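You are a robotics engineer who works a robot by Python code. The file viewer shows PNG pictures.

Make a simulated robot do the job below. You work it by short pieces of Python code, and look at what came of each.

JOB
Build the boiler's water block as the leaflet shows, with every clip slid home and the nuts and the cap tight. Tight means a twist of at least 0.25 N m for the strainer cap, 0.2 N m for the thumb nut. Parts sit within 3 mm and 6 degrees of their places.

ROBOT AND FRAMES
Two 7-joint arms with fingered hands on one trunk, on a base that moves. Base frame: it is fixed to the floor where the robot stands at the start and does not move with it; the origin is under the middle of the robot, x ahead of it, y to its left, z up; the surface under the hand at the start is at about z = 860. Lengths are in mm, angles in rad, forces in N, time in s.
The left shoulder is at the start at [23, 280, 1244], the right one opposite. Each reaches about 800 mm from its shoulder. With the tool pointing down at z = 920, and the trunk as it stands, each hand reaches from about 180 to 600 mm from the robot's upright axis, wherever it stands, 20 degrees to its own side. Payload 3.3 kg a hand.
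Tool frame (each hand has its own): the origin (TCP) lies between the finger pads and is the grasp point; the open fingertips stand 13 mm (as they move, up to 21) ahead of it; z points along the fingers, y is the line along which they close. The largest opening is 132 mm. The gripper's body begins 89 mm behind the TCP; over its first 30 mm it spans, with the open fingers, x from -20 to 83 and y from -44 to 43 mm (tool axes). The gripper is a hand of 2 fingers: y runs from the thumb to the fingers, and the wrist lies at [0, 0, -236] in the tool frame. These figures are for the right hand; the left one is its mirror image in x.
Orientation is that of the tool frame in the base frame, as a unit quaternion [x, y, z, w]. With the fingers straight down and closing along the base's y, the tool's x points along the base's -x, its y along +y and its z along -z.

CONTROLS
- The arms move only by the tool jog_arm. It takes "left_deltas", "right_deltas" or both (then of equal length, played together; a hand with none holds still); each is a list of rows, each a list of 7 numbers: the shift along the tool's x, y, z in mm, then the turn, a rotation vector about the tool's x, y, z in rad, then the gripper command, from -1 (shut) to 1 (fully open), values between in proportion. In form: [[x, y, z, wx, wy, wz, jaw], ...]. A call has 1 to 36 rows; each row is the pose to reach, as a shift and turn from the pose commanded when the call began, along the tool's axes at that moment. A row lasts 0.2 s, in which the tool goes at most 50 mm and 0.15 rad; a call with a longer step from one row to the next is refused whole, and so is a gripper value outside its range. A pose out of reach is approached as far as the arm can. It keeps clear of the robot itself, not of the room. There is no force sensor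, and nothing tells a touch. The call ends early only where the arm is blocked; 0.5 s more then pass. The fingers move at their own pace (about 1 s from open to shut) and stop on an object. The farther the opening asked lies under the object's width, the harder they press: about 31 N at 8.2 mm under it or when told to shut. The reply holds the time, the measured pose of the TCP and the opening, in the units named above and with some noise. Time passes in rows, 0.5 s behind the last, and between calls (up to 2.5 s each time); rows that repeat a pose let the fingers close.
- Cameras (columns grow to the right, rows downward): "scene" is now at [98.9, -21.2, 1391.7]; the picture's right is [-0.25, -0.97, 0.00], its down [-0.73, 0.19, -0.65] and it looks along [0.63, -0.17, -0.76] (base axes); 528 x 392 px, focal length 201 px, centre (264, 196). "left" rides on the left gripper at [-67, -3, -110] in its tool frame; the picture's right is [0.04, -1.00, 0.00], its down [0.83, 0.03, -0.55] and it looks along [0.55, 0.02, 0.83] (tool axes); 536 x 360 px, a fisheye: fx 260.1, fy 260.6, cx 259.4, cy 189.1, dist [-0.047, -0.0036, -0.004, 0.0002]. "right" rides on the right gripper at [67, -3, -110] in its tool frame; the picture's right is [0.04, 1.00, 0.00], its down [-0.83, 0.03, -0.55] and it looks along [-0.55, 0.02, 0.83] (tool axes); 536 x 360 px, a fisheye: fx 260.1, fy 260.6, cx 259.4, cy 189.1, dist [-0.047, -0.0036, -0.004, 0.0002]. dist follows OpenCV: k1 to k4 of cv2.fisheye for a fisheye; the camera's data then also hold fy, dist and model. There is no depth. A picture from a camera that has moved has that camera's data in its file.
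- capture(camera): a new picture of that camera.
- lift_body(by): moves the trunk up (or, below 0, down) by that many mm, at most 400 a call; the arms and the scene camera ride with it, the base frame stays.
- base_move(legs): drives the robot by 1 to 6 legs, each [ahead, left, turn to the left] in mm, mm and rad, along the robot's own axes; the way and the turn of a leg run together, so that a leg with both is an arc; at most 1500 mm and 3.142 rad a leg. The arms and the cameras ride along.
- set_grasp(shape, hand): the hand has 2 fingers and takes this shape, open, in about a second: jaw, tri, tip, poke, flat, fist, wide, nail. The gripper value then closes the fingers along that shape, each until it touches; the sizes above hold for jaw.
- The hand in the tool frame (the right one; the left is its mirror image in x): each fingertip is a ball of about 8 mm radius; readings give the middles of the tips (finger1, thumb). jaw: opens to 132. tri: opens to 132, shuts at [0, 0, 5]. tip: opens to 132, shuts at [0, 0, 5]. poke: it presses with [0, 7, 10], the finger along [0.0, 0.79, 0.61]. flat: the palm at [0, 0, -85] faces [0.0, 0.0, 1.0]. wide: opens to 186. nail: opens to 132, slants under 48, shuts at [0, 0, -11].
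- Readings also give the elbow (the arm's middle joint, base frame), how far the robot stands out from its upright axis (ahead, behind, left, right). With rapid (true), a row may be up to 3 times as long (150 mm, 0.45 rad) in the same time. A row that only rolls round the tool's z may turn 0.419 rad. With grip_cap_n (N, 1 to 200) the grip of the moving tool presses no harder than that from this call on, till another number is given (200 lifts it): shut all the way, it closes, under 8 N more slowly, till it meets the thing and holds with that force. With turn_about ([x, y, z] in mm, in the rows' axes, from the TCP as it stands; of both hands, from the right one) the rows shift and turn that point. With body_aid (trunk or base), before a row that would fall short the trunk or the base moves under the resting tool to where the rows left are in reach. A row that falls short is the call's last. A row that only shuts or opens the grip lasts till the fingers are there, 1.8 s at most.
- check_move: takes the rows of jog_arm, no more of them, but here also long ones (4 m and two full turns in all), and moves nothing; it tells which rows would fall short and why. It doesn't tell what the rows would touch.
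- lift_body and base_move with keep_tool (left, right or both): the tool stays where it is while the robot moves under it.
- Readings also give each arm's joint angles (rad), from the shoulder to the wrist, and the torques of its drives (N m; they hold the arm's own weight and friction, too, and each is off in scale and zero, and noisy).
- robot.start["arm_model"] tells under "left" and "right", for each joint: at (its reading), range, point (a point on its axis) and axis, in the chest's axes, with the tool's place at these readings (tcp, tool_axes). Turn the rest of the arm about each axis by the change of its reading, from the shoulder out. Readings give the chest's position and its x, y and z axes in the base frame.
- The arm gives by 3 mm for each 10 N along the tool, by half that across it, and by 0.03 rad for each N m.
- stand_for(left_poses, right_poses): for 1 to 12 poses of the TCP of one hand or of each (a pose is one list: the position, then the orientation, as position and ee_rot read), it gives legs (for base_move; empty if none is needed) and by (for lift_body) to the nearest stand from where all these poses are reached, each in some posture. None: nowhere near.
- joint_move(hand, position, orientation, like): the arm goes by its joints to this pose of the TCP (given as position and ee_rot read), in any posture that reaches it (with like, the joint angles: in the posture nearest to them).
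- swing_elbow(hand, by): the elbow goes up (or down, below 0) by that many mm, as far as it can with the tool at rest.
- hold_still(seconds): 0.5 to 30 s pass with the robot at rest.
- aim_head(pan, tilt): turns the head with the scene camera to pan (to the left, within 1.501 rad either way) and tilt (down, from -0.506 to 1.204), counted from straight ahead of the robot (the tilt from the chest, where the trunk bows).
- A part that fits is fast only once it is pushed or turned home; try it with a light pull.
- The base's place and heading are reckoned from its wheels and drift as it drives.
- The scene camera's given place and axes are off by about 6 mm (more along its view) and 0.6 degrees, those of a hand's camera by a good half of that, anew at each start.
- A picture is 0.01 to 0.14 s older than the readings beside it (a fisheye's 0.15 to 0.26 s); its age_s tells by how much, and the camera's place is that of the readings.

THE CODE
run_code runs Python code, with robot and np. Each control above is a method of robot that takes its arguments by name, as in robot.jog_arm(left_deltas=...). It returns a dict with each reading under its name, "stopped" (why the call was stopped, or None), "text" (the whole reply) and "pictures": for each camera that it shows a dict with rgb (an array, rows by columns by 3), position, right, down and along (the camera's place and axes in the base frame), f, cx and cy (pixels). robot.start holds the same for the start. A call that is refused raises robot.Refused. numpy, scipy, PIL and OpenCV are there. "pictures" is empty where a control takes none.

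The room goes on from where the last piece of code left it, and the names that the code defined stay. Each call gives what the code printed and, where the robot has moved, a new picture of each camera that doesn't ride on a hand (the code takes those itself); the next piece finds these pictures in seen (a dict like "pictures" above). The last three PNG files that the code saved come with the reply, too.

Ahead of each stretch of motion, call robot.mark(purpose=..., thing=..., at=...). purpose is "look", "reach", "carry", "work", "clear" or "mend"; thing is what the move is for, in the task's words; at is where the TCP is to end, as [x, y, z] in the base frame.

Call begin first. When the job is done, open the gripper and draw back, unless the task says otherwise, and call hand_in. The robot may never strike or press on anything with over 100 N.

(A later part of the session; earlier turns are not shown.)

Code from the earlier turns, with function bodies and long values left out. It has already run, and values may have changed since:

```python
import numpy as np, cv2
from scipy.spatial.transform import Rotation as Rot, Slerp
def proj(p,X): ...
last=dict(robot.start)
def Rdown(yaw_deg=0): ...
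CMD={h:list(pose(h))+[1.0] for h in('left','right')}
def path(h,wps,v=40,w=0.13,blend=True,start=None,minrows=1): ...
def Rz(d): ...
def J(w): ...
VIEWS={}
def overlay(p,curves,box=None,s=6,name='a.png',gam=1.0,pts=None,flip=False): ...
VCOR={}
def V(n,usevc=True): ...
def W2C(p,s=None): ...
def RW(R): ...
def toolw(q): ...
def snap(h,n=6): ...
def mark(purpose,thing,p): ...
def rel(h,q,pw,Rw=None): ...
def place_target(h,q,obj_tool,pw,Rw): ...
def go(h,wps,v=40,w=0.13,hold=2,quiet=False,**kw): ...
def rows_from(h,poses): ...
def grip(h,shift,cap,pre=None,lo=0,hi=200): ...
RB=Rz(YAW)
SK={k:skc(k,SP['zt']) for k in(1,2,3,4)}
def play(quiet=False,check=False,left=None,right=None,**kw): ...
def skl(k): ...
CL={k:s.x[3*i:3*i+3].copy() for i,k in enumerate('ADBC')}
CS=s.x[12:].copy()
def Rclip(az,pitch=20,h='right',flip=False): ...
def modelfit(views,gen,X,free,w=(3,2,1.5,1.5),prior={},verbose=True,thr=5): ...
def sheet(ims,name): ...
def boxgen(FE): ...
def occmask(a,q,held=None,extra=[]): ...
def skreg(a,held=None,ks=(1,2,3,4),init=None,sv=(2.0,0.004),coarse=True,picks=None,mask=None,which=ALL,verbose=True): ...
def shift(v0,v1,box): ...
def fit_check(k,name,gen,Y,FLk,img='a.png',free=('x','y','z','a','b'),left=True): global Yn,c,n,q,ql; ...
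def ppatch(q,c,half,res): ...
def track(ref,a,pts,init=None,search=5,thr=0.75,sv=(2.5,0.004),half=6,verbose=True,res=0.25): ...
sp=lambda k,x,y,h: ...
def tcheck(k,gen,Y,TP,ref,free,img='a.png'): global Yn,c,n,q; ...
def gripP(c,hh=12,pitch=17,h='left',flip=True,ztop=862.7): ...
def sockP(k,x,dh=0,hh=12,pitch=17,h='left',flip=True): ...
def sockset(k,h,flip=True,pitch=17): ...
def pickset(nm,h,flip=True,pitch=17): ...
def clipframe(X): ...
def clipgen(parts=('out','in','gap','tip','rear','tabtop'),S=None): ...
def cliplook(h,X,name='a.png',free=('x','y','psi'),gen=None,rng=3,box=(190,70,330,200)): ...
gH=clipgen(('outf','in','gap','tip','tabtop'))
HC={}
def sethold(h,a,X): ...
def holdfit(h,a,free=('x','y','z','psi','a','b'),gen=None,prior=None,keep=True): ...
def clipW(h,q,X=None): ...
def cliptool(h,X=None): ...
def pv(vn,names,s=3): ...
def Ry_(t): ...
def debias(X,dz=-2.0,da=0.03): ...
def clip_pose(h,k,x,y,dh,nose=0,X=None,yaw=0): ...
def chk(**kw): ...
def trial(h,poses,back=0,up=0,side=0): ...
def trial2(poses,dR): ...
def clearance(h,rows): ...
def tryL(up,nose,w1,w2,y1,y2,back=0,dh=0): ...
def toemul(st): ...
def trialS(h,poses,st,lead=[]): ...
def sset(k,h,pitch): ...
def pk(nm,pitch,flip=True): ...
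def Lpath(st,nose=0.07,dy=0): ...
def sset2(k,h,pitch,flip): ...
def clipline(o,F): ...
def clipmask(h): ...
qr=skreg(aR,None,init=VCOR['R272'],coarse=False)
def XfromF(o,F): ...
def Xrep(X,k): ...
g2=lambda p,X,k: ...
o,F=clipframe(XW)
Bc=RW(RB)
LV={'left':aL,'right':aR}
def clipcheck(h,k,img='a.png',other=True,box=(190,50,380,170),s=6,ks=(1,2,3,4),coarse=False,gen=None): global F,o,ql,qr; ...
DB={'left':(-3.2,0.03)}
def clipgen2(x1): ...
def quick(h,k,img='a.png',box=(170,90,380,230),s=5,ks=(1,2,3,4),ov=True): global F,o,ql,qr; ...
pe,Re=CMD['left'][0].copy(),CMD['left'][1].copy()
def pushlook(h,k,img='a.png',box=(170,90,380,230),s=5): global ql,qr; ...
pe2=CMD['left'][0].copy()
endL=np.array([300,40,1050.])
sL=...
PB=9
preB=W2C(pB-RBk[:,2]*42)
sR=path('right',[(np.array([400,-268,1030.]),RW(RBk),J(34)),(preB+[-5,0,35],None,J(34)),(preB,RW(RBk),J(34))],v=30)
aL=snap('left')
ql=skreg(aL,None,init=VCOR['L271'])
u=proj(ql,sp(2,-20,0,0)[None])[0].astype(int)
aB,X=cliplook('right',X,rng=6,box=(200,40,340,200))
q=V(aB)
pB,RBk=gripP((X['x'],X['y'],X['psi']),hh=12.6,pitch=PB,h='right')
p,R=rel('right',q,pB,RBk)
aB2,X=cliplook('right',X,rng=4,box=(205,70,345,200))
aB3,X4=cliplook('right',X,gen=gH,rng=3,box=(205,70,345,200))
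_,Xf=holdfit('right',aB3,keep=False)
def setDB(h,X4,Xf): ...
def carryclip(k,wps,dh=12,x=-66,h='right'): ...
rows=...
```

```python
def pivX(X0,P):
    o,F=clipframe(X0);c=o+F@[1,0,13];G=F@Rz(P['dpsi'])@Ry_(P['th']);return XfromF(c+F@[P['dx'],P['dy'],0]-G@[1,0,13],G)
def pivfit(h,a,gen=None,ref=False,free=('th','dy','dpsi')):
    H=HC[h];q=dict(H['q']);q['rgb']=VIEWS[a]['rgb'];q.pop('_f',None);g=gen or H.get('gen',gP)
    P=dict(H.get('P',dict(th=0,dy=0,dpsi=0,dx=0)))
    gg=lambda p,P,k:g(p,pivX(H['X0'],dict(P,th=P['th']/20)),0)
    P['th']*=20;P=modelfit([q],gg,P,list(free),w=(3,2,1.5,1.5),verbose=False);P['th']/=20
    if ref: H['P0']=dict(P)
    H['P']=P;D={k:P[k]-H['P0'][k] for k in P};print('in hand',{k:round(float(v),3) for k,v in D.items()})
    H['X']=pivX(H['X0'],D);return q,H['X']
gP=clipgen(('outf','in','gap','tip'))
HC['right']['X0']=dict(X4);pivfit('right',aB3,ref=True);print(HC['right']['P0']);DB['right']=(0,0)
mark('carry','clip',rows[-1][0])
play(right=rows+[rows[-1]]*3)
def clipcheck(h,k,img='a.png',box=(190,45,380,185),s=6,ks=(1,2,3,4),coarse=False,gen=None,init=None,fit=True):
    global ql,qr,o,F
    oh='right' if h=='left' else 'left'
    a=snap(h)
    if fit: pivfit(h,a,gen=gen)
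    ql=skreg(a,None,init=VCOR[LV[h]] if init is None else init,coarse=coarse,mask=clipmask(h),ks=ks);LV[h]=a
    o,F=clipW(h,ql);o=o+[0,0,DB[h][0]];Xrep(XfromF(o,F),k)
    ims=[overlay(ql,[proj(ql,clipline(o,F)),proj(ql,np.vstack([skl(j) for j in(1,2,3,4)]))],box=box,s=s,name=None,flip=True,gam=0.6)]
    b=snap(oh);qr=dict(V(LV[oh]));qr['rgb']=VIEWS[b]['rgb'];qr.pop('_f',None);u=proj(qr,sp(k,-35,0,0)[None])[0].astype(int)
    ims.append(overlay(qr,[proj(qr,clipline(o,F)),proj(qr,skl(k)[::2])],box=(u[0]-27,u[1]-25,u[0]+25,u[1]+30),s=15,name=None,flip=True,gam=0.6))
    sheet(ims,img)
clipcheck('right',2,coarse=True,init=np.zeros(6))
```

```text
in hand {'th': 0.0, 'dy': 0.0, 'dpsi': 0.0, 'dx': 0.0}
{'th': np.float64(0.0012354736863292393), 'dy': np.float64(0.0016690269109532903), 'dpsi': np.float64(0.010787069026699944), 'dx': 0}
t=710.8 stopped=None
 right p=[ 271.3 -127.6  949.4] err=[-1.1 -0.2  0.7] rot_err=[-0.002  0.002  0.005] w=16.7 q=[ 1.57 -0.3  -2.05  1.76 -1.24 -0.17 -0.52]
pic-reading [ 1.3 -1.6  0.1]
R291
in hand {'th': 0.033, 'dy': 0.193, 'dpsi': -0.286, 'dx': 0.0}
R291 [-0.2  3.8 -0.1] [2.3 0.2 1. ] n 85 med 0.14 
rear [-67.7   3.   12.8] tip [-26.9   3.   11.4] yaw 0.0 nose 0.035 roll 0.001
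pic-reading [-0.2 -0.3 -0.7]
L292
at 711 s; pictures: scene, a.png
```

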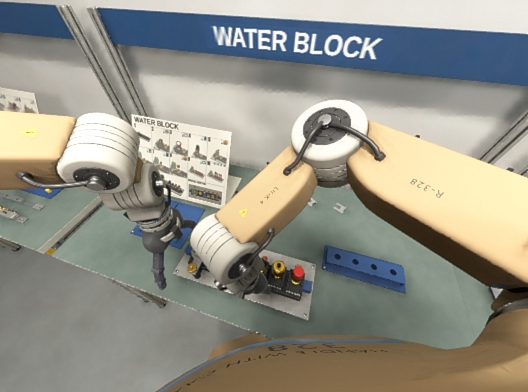

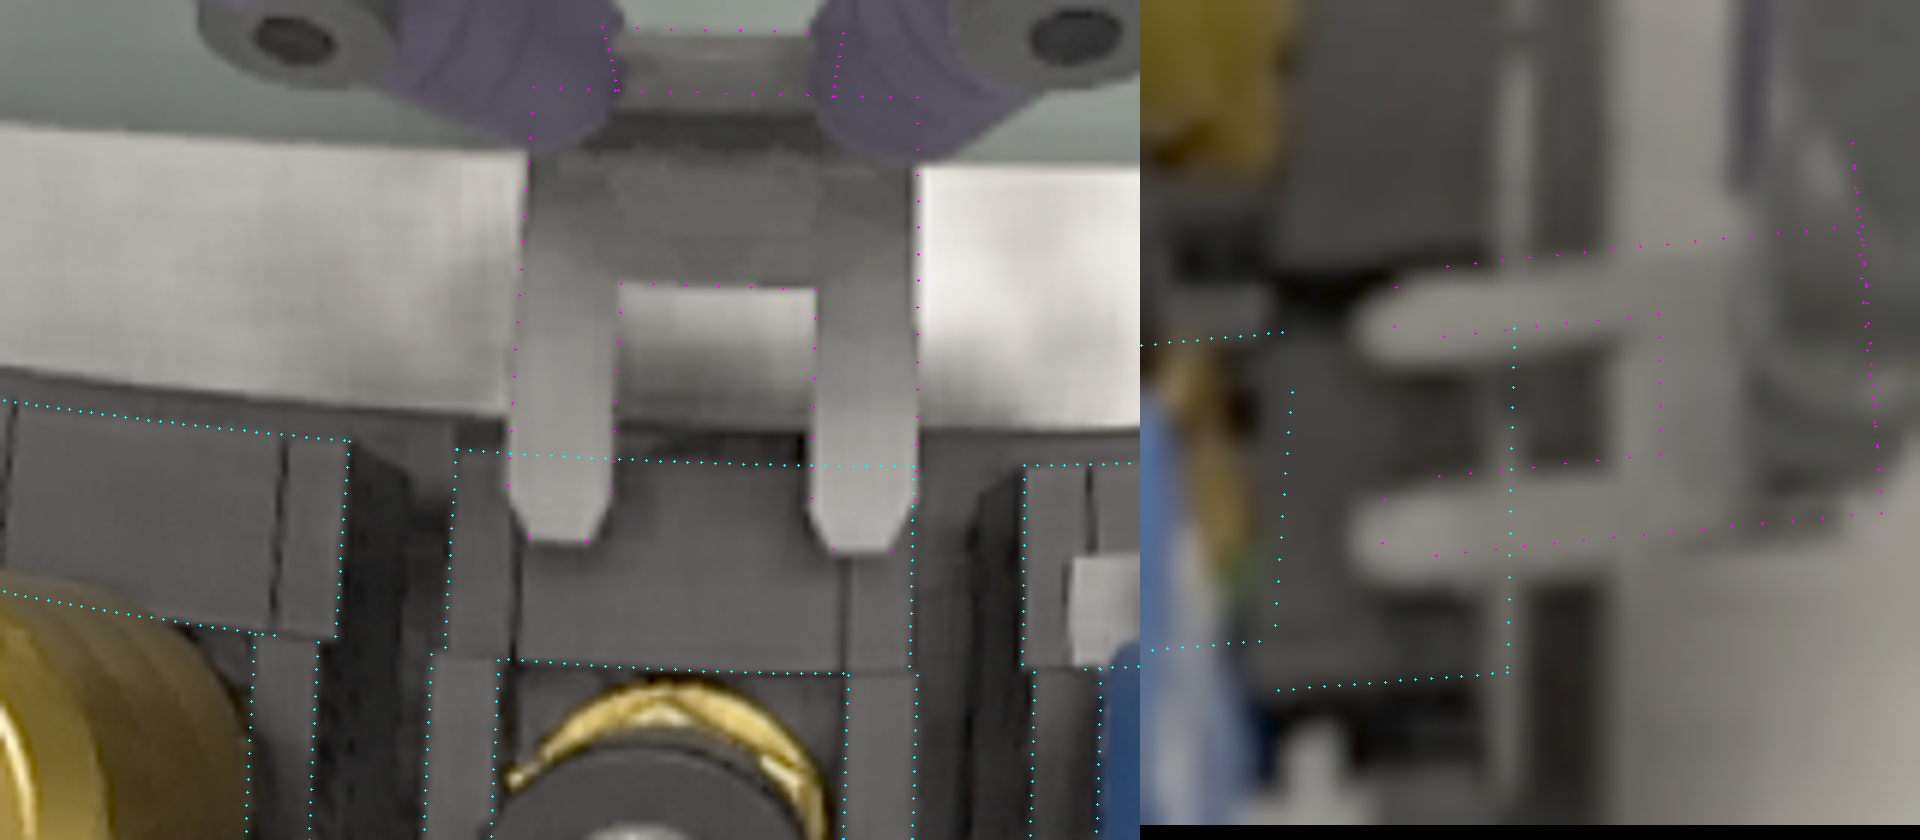

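```python
def cliptarget(h,q,o,F,k,x,y,dh,nose):
    tp,tR=toolw(q);ot=tR.T@(o-tp);Ft=tR.T@F;Rw=RB@Ry_(nose)@Ft.T
    return place_target(h,q,ot,sp(k,x,y,-4.2+dh),Rw)
p,R=cliptarget('right',ql,o,F,2,-64,0.3,2.0,0.08);print((p-CMD['right'][0])@Bc)
go('right',[(p+[0,0,5],R,-1),(p,R,-1)],v=4,w=0.04,hold=3)
clipcheck('right',2)
```

```text
[  4.51   -2.672 -10.837]
t=712.6 stopped=None
 right p=[ 276.7 -131.   939.2] err=[ 0.4 -0.1  1.4] rot_err=[-0.008 -0.008  0.003] w=16.7 q=[ 1.55 -0.25 -2.07  1.74 -1.19 -0.17 -0.58]
pic-reading [ 0.3 -2.  -0.8]
R293
in hand {'th': -0.049, 'dy': -0.141, 'dpsi': 0.049, 'dx': 0.0}
R293 [-0.1  2.9 -0.6] [2.7 0.4 1.4] n 77 med 0.2 
rear [-61.6  -0.8   1.5] tip [-20.7  -0.6   2. ] yaw 0.3 nose -0.012 roll -0.004
pic-reading [-0.1 -0.2 -0.7]
L294
at 713 s; pictures: scene, a.png
```

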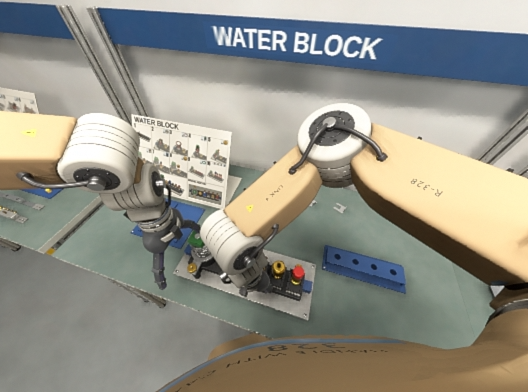

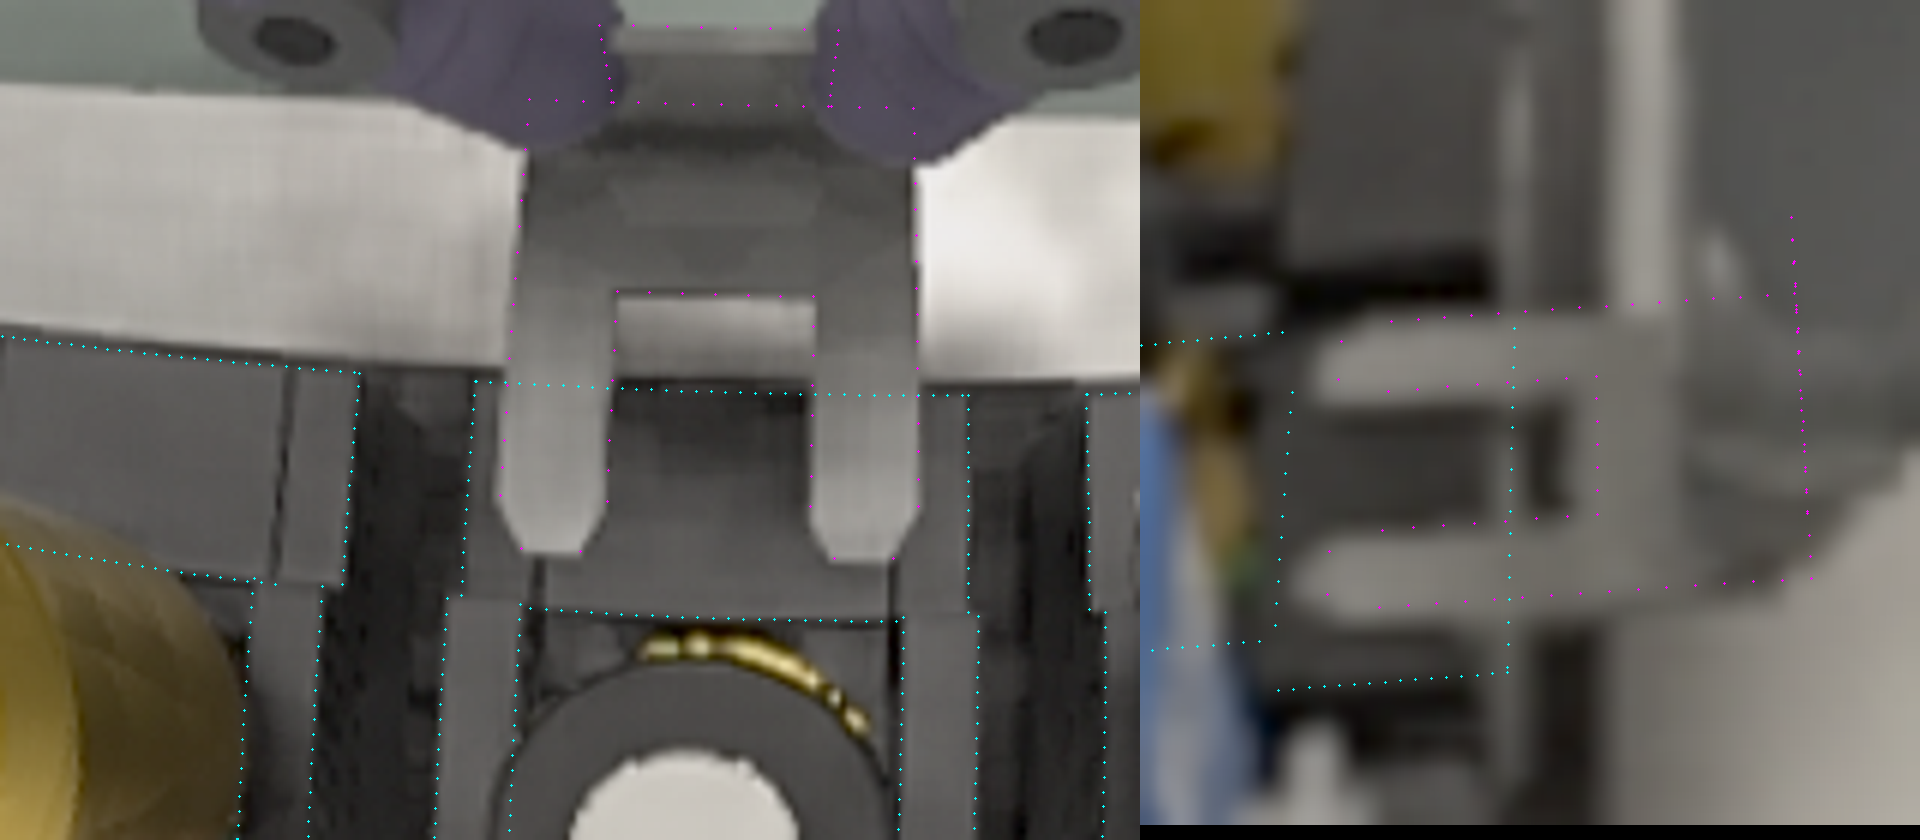

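```python
DB['right']=(-1.8,0)
piv=W2C(sp(2,-21,0,-6.3));M=Rot.from_rotvec(Bc[:,1]*0.03).as_matrix()
p0,R0=CMD['right'][0].copy(),CMD['right'][1].copy()
p0=piv+M@(p0-piv)+Bc@[0,0.7,-0.2];R0=M@R0
mark('work','clip',p0+Bc@[33,0,0])
rows=[[p0+Bc@[x,0,0],R0,-1] for x in(0,1.5,4,7,10,12.5,12.5,12.5)]
play(right=rows)
clipcheck('right',2,gen=clipgen2(24),box=(190,55,380,195))
```

```text
t=714.3 stopped=None
 right p=[ 289.  -131.5  939.1] err=[-0.3  1.4  0.3] rot_err=[-0.003  0.002  0.001] w=16.7 q=[ 1.56 -0.19 -2.07  1.73 -1.15 -0.14 -0.66]
pic-reading [ 1.  -1.7  0. ]
R295
in hand {'th': -0.041, 'dy': -0.121, 'dpsi': 0.649, 'dx': 0.0}
R295 [ 0.3  1.6 -0.1] [2.1 0.7 1.4] n 81 med 0.21 
rear [-49.2   0.2   0.6] tip [-8.3  0.7 -0.8] yaw 0.8 nose 0.035 roll -0.001
pic-reading [-0.1 -0.2 -0.7]
L296
at 714 s; pictures: scene, a.png
```

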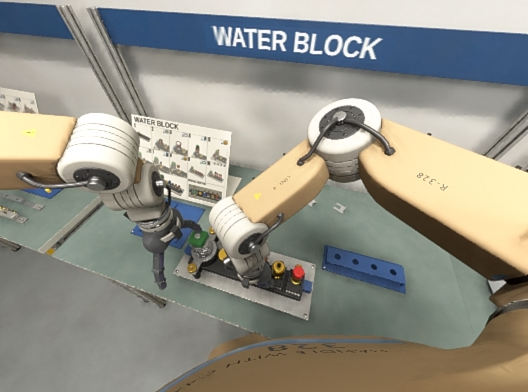

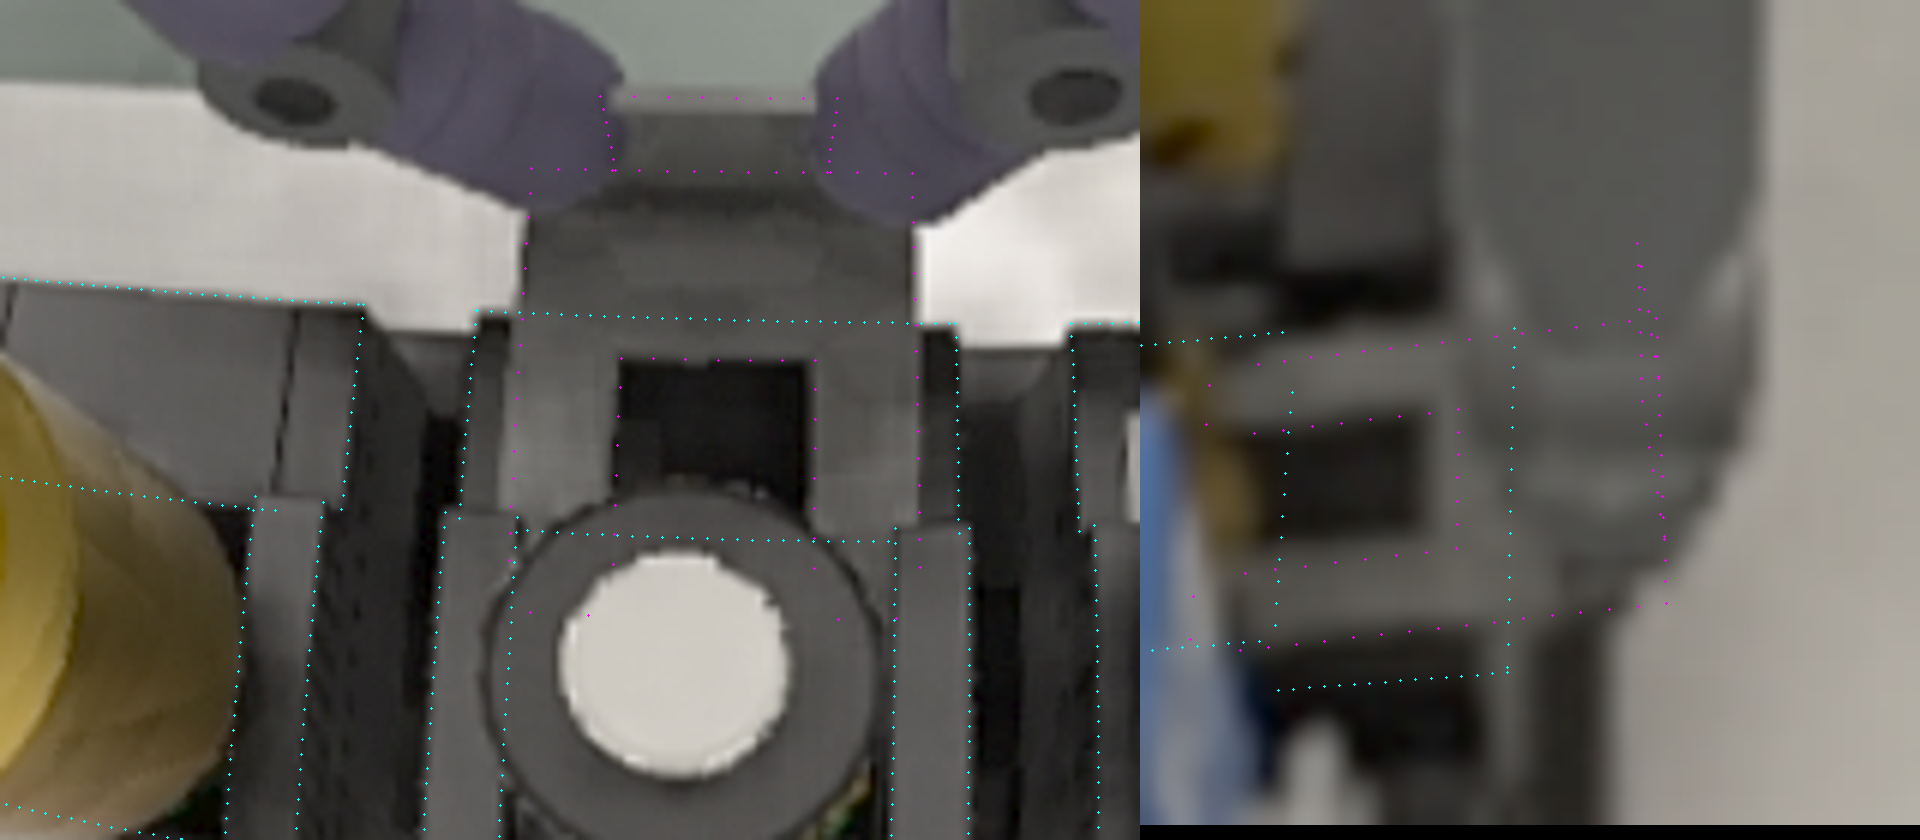

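```python
rows=[[p0+Bc@[x,-0.2,-0.3],R0,-1] for x in(14.5,18,22,26,29,29,29)]
play(right=rows)
a=snap('right');ql=skreg(a,None,init=VCOR[LV['right']],coarse=False,mask=clipmask('right'));LV['right']=a
o,F=clipW('right',ql);o=o+[0,0,DB['right'][0]];Xrep(XfromF(o,F),2);T0=np.array(last['right_joint torques']);print(T0)
overlay(ql,[proj(ql,clipline(o,F)),proj(ql,np.vstack([skl(j) for j in(1,2,3,4)]))],box=(170,90,380,230),s=6,name='b.png',flip=True,gam=0.6)
xr=((o-SK[2])@RB)[0];assert -35<xr<-31
def pushhome(h,k,xr):
    pe,Re=CMD[h][0].copy(),CMD[h][1].copy();d=-28.8-(xr+1)
    rows=[[pe+Bc@[-0.5,0,0.5],Re,J(28)]]*2+[[pe+Bc@[x,0,0.5],Re,J(28)] for x in(-4,-10,-13.5)]+[[pe+Bc@[-13.5,0,0.5],Re,-1]]*2+[[pe+Bc@[x,0,0],Re,-1] for x in list(np.linspace(-10.5,d,6))+[d,d]]
    mark('work','clip',rows[-1][0]);play(**{h:rows});pushlook(h,k);print(last[h+'_joint torques'])
pushhome('right',2,xr)
```

```text
t=715.8 stopped=None
 right p=[ 305.3 -136.4  938.3] err=[-0.1  0.  -0.2] rot_err=[-0.003  0.002  0.001] w=16.7 q=[ 1.56 -0.16 -2.08  1.72 -1.14 -0.13 -0.71]
pic-reading [-1.2 -2.   0.5]
R297
R297 [-0.1  2.8 -1.2] [0.6 0.  3. ] n 40 med 0.24 
rear [-33.8  -0.9  -1.1] tip [ 7.  -0.2 -2.5] yaw 0.9 nose 0.035 roll -0.003
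[11.13  0.46  4.67  0.5  -0.11 -0.14  0.04]
t=720.8 stopped=None
 right p=[ 304.7 -136.1  938.7] err=[-4.7  1.1  0.2] rot_err=[-0.003  0.006  0.005] w=0.1 q=[ 1.56 -0.15 -2.08  1.71 -1.13 -0.13 -0.73]
pic-reading [ 1.4 -0.9  0.9]
R298
R298 [-1.   3.4 -1.1] [-0.8 -1.7  1.6] n 74 med 0.3 
tips [[-32.3, -6.1, 9.0], [-32.7, 5.4, 10.7]] cmd [-27.1  -1.7  10.1]
pic-reading [-1.2 -1.3 -1.5]
L299
[14.17, 3.69, 2.54, -2.48, -1.75, -1.84, 0.0]
at 721 s; pictures: scene, b.png, a.png
```

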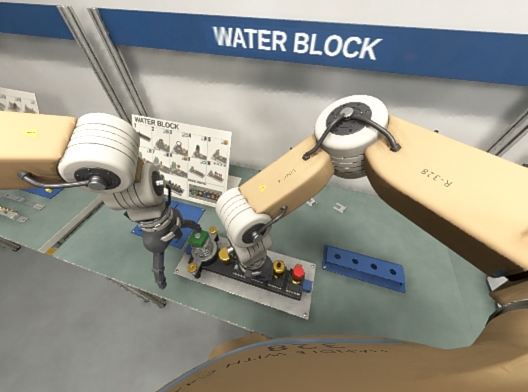

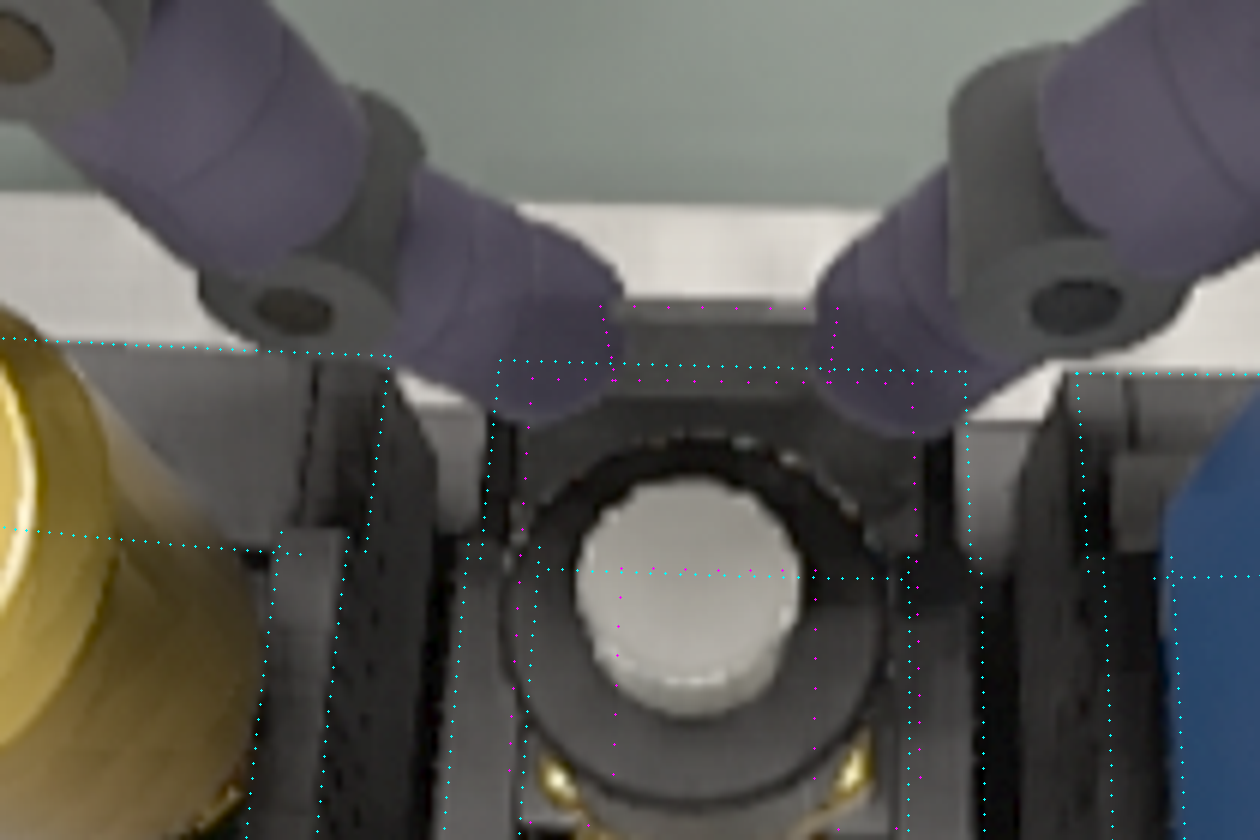

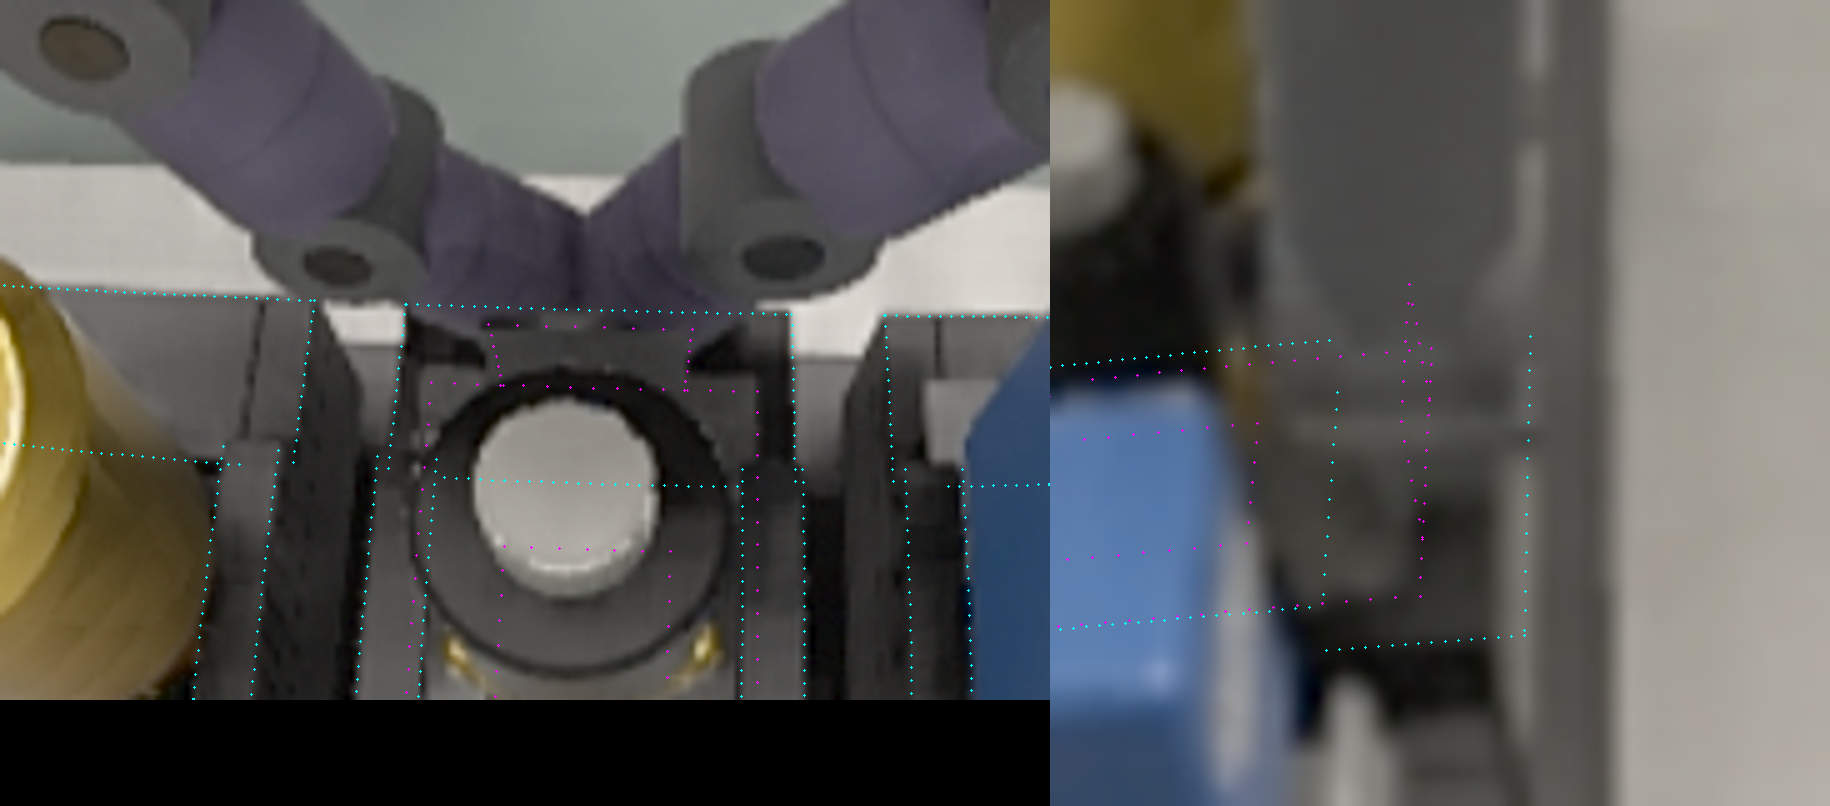

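```python
def toclip(nm,pitch,flip,mids,k,h='right'):
    pe,Re=CMD[h][0].copy(),CMD[h][1].copy()
    p,R=gripP(CL[nm],hh=12.5,pitch=pitch,h=h,flip=flip);pre=W2C(p-R[:,2]*42)
    s=path(h,[(pe+Bc@[-16,0,4],Re,-1),(pe+Bc@[-24,0,55],Re,J(10))]+[(np.array(a,float),RW(b),J(34)) for a,b in mids]+[(pre+[-8,3,35],RW(R),J(34)),(pre,RW(R),J(34))],v=36,w=0.14)
    print(len(s),'clearance',round(clearance(h,s[4:]),1));r=chk(**{h:s+[[W2C(p),RW(R),J(34)]]});return s,'every row' in r['text']
PC=5
s,ok=toclip('C',PC,False,[((310,-150,1022),Rdown(145)),((430,-215,1025),Rdown(100))],3)
s2,ok2=toclip('C',9,True,[((310,-150,1022),Rdown(170)),((430,-215,1025),Rdown(190))],3)
for k in(3,4):
    for pitch in(8,4,0): print(k,pitch,trial('right',[(np.array([330,-230,1030.]),Rdown(70))]+sset2(k,'right',pitch,False)))
```

```text
21 clearance 10.8
right hand would fall short: row 22 (row 22: joint 3 at its end (1 is at the shoulder); short by 19.0 mm and 0.0 rad; another posture of the arm reaches the last pose; with body_aid the robot looks for a place from which the rows are in reach)
17 clearance 28.2
every row is in reach
3 8 ok
3 4 ok
3 0 ok
4 8 ok
4 4 ok
4 0 ok
at 721 s; pictures: scene
```

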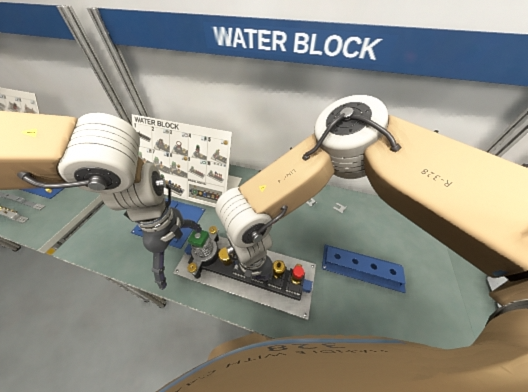

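```python
def margin(s,nm,pitch,flip,h='right'):
    p,R=gripP(CL[nm],hh=12.5,pitch=pitch,h=h,flip=flip);out=[]
    for e in(0,4,8,14):
        rows=s+path(h,[(W2C(p)+[e*.6,0,-e],RW(R),J(32))],v=12,start=s[-1])
        t=robot.check_move(right_deltas=rows_from(h,rows))['text'];out.append('every row' in t)
    return out
for pitch in(9,12,15):
    for flip,mids in((False,[((305,-150,1028),Rdown(150)),((430,-215,1028),Rdown(105))]),(True,[((310,-150,1022),Rdown(170)),((430,-215,1025),Rdown(190))])):
        s,ok=toclip('C',pitch,flip,mids,3);print(pitch,flip,margin(s,'C',pitch,flip))
for k in(3,4):
    for pitch in(12,10): print(k,pitch,trial('right',[(np.array([330,-230,1030.]),Rdown(70))]+sset2(k,'right',pitch,False)),trial('right',sset2(k,'right',pitch,True)))
```

```text
21 clearance 21.3
every row is in reach
9 False [True, True, True, False]
17 clearance 28.2
every row is in reach
9 True [True, True, True, False]
21 clearance 21.5
every row is in reach
12 False [True, True, True, True]
17 clearance 28.2
every row is in reach
12 True [True, True, True, True]
21 clearance 21.7
every row is in reach
15 False [True, True, True, True]
17 clearance 28.2
every row is in reach
15 True [True, True, True, True]
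3 12 ok ok
3 10 ok ok
4 12 10, 11, 12, 13, 18 the arm would meet the robot's body 7.0 /18 5, 6, 7 the arm would meet the robot's body 8.0 /13
4 10 ok ok
at 721 s; pictures: scene
```

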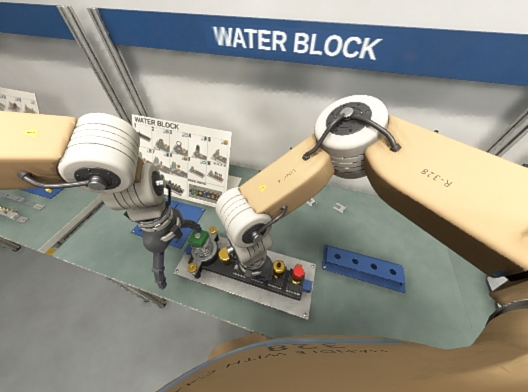

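```python
PC=11
s,ok=toclip('C',PC,False,[((305,-150,1028),Rdown(150)),((430,-215,1028),Rdown(105))],3);assert ok
mark('clear','clip',s[3][0]);play(right=s[:4],quiet=True)
mark('reach','clip',s[-1][0]);play(right=s[4:]+[s[-1]]*3)
aL=snap('left');ql=skreg(aL,None,init=VCOR[LV['left']],coarse=False);LV['left']=aL
u=proj(ql,sp(2,-20,0,0)[None])[0].astype(int)
overlay(ql,[proj(ql,np.vstack([clipline(sp(k,-26.3,0,-4.2),RB) for k in(1,2)])),proj(ql,np.vstack([skl(j)[::2] for j in(1,2,3,4)]))],box=(u[0]-50,u[1]-55,u[0]+50,u[1]+60),s=9,name='b.png',flip=True,gam=0.6)
X=dict(x=CL['C'][0],y=CL['C'][1],z=862.7,psi=CL['C'][2],a=0,b=0)
gN=clipgen(('out','in','gap','tip','rear'))
aC,X=cliplook('right',X,rng=6,box=(200,90,340,220),gen=gN)
```

```text
21 clearance 21.4
every row is in reach
t=727.0 stopped=None
 right p=[ 634.8 -335.1  921.8] err=[1.6 0.6 1. ] rot_err=[0.    0.001 0.007] w=32.8 q=[ 1.41  0.48 -1.97  0.8  -0.92  0.21  0.06]
pic-reading [ 0.7 -0.8 -1.1]
L300
L300 [2.5 2.4 0.2] [-0.8 -2.   1.8] n 40 med 0.19 
pic-reading [ 1.8 -0.9  0.5]
R301
{'x': 637.65, 'y': -340.83, 'psi': 40.95} n [77] med 0.35
{'x': 636.24, 'y': -342.07, 'z': 865.01, 'psi': 40.74} n [71] med 0.15
[[0.1, 25.0, 5.6], [-0.3, -25.3, 5.1]] tips in clip frame [[-2.9, 27.1, 53.9], [-1.5, -23.2, 54.4]] axis [ 0.19   0.005 -0.982] y [-0.021  1.     0.001]
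at 727 s; pictures: scene, b.png, a.png
```

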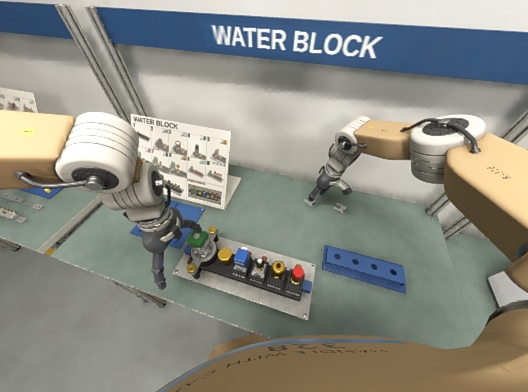

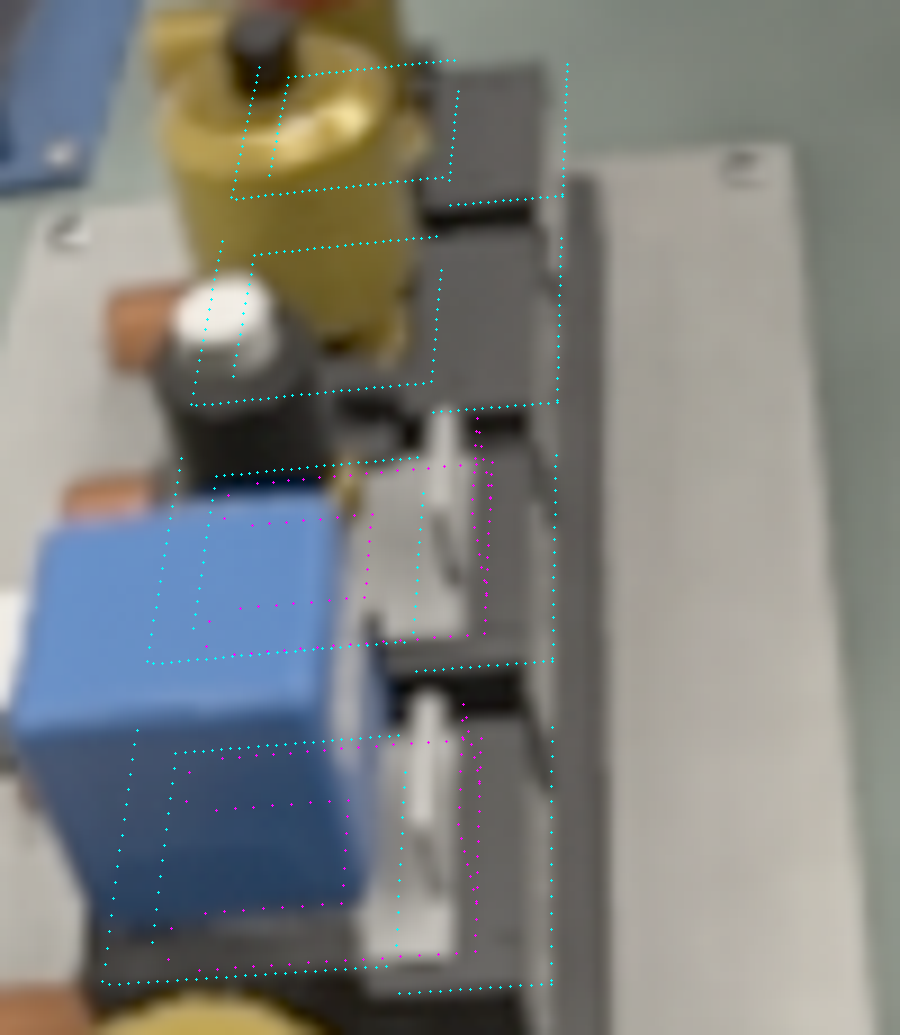

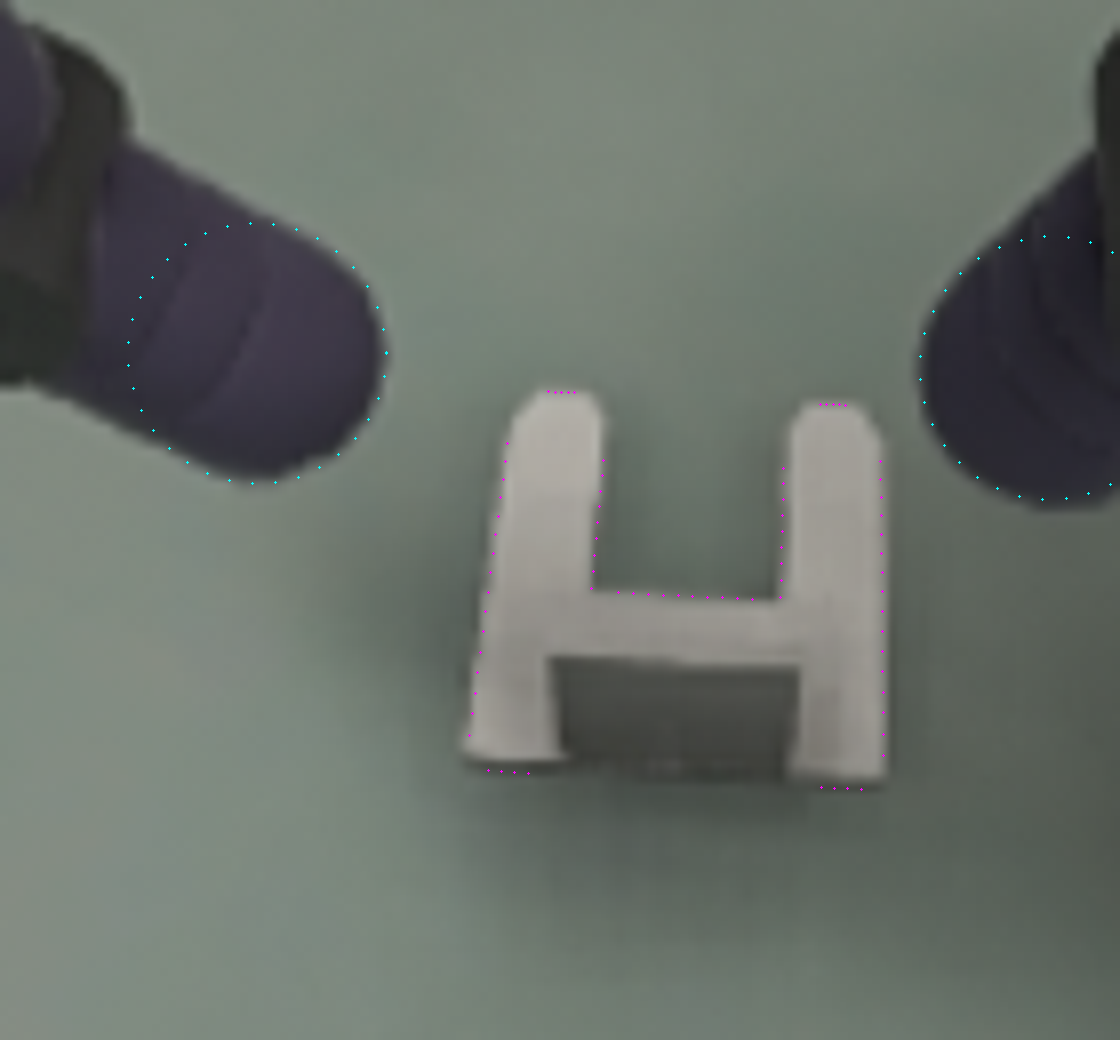

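```python
q=V(aC);gN=clipgen(('out','in','gap','tip'));X['z']=862.2;X=modelfit([q],gN,X,['x','y','psi'],w=(2,1.5,1.5));X2=modelfit([q],gN,X,['x','y','z','psi'],w=(1.5,1.5))
pC,RC=gripP((X['x'],X['y'],X['psi']),hh=12.6,pitch=PC,h='right',flip=False,ztop=862.2)
p,R=rel('right',q,pC,RC);print(p-CMD['right'][0])
s=path('right',[(p-R[:,2]*12,R,J(33)),(p,R,J(32))],v=12);s+=[s[-1]]*3
play(right=s,check=True)
mark('reach','clip',p);play(right=s)
aC2,X=cliplook('right',X,rng=4,box=(200,100,340,225),gen=gN)
```

```text
{'x': 637.84, 'y': -340.52, 'psi': 40.79} n [70] med 0.31
{'x': 636.18, 'y': -342.12, 'z': 865.09, 'psi': 40.74} n [70] med 0.14
[  4.187   1.047 -42.824]
every row is in reach
right fingertips at the last pose, as now bent (base frame): [[623.0, -314.0, 874.0], [655.0, -352.0, 875.0]]
t=729.7 stopped=None
 right p=[ 639.3 -333.4  878.7] err=[1.9 1.3 0.7] rot_err=[-0.004 -0.003  0.003] w=31.0 q=[ 1.29  0.35 -2.03  0.53 -0.83  0.3   0.03]
pic-reading [-0.5 -1.5 -0.2]
R302
{'x': 637.72, 'y': -339.52, 'psi': 41.07} n [70] med 0.24
{'x': 636.73, 'y': -340.27, 'z': 863.41, 'psi': 40.89} n [70] med 0.23
[[0.4, 24.3, 5.0], [0.1, -23.7, 5.4]] tips in clip frame [[-0.1, 24.3, 11.3], [-0.0, -23.7, 11.2]] axis [ 0.19  -0.007 -0.982] y [ 0.007  1.    -0.006]
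at 730 s; pictures: scene, a.png
```

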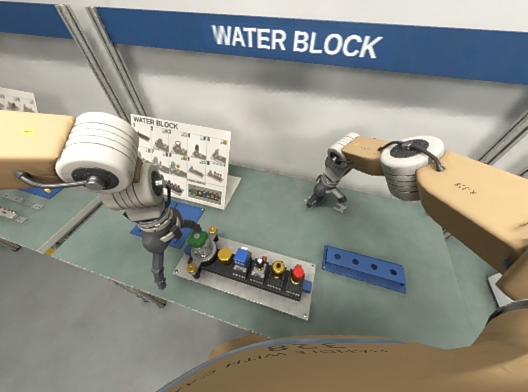

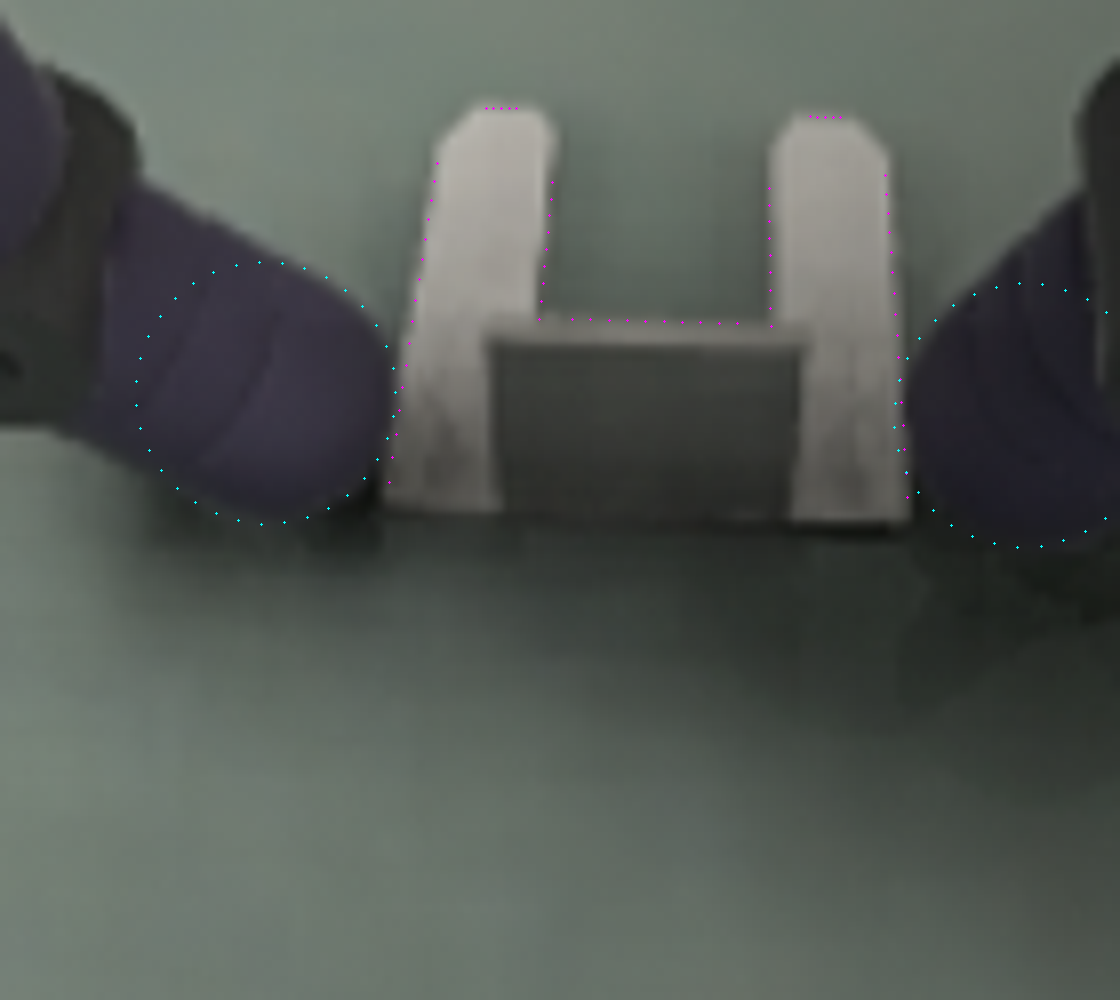

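```python
d=RW(Rz(X['psi']))@np.array([1.6,-0.2,0.5]);p1=grip('right',CMD['right'][1].T@d,16,lo=10,hi=24)
X['z']=861.8;gN2=clipgen(('outf','in','gap','tip'))
S_=CS.copy()
def gNf(p,X,k):
    P,T=gN2(p,X,k);o,F=clipframe(X);l=(P-o)@F;m=l[:,0]>21
    return P[m],T[m]
aC3,X4=cliplook('right',X,rng=3,box=(200,100,340,225),gen=gNf)
```

```text
t=731.2 stopped=None
 right p=[ 640.3 -334.   880. ] err=[ 1.6 -0.2  1.5] rot_err=[-0.003 -0.     0.005] w=15.6 q=[ 1.29  0.34 -2.03  0.52 -0.83  0.31  0.03]
[[-0.2, 15.0, 5.1], [0.5, -16.3, 4.2]]
pic-reading [-2.1 -1.1  0.4]
R303
{'x': 638.24, 'y': -339.44, 'psi': 40.0} n [40] med 0.31
{'x': 635.79, 'y': -341.98, 'z': 864.87, 'psi': 40.11} n [39] med 0.09
[[-0.2, 15.0, 5.1], [0.5, -16.3, 4.2]] tips in clip frame [[-0.3, 14.8, 13.4], [-0.8, -16.5, 14.3]] axis [ 0.19  -0.003 -0.982] y [-0.012  1.    -0.005]
at 731 s; pictures: scene, a.png
```

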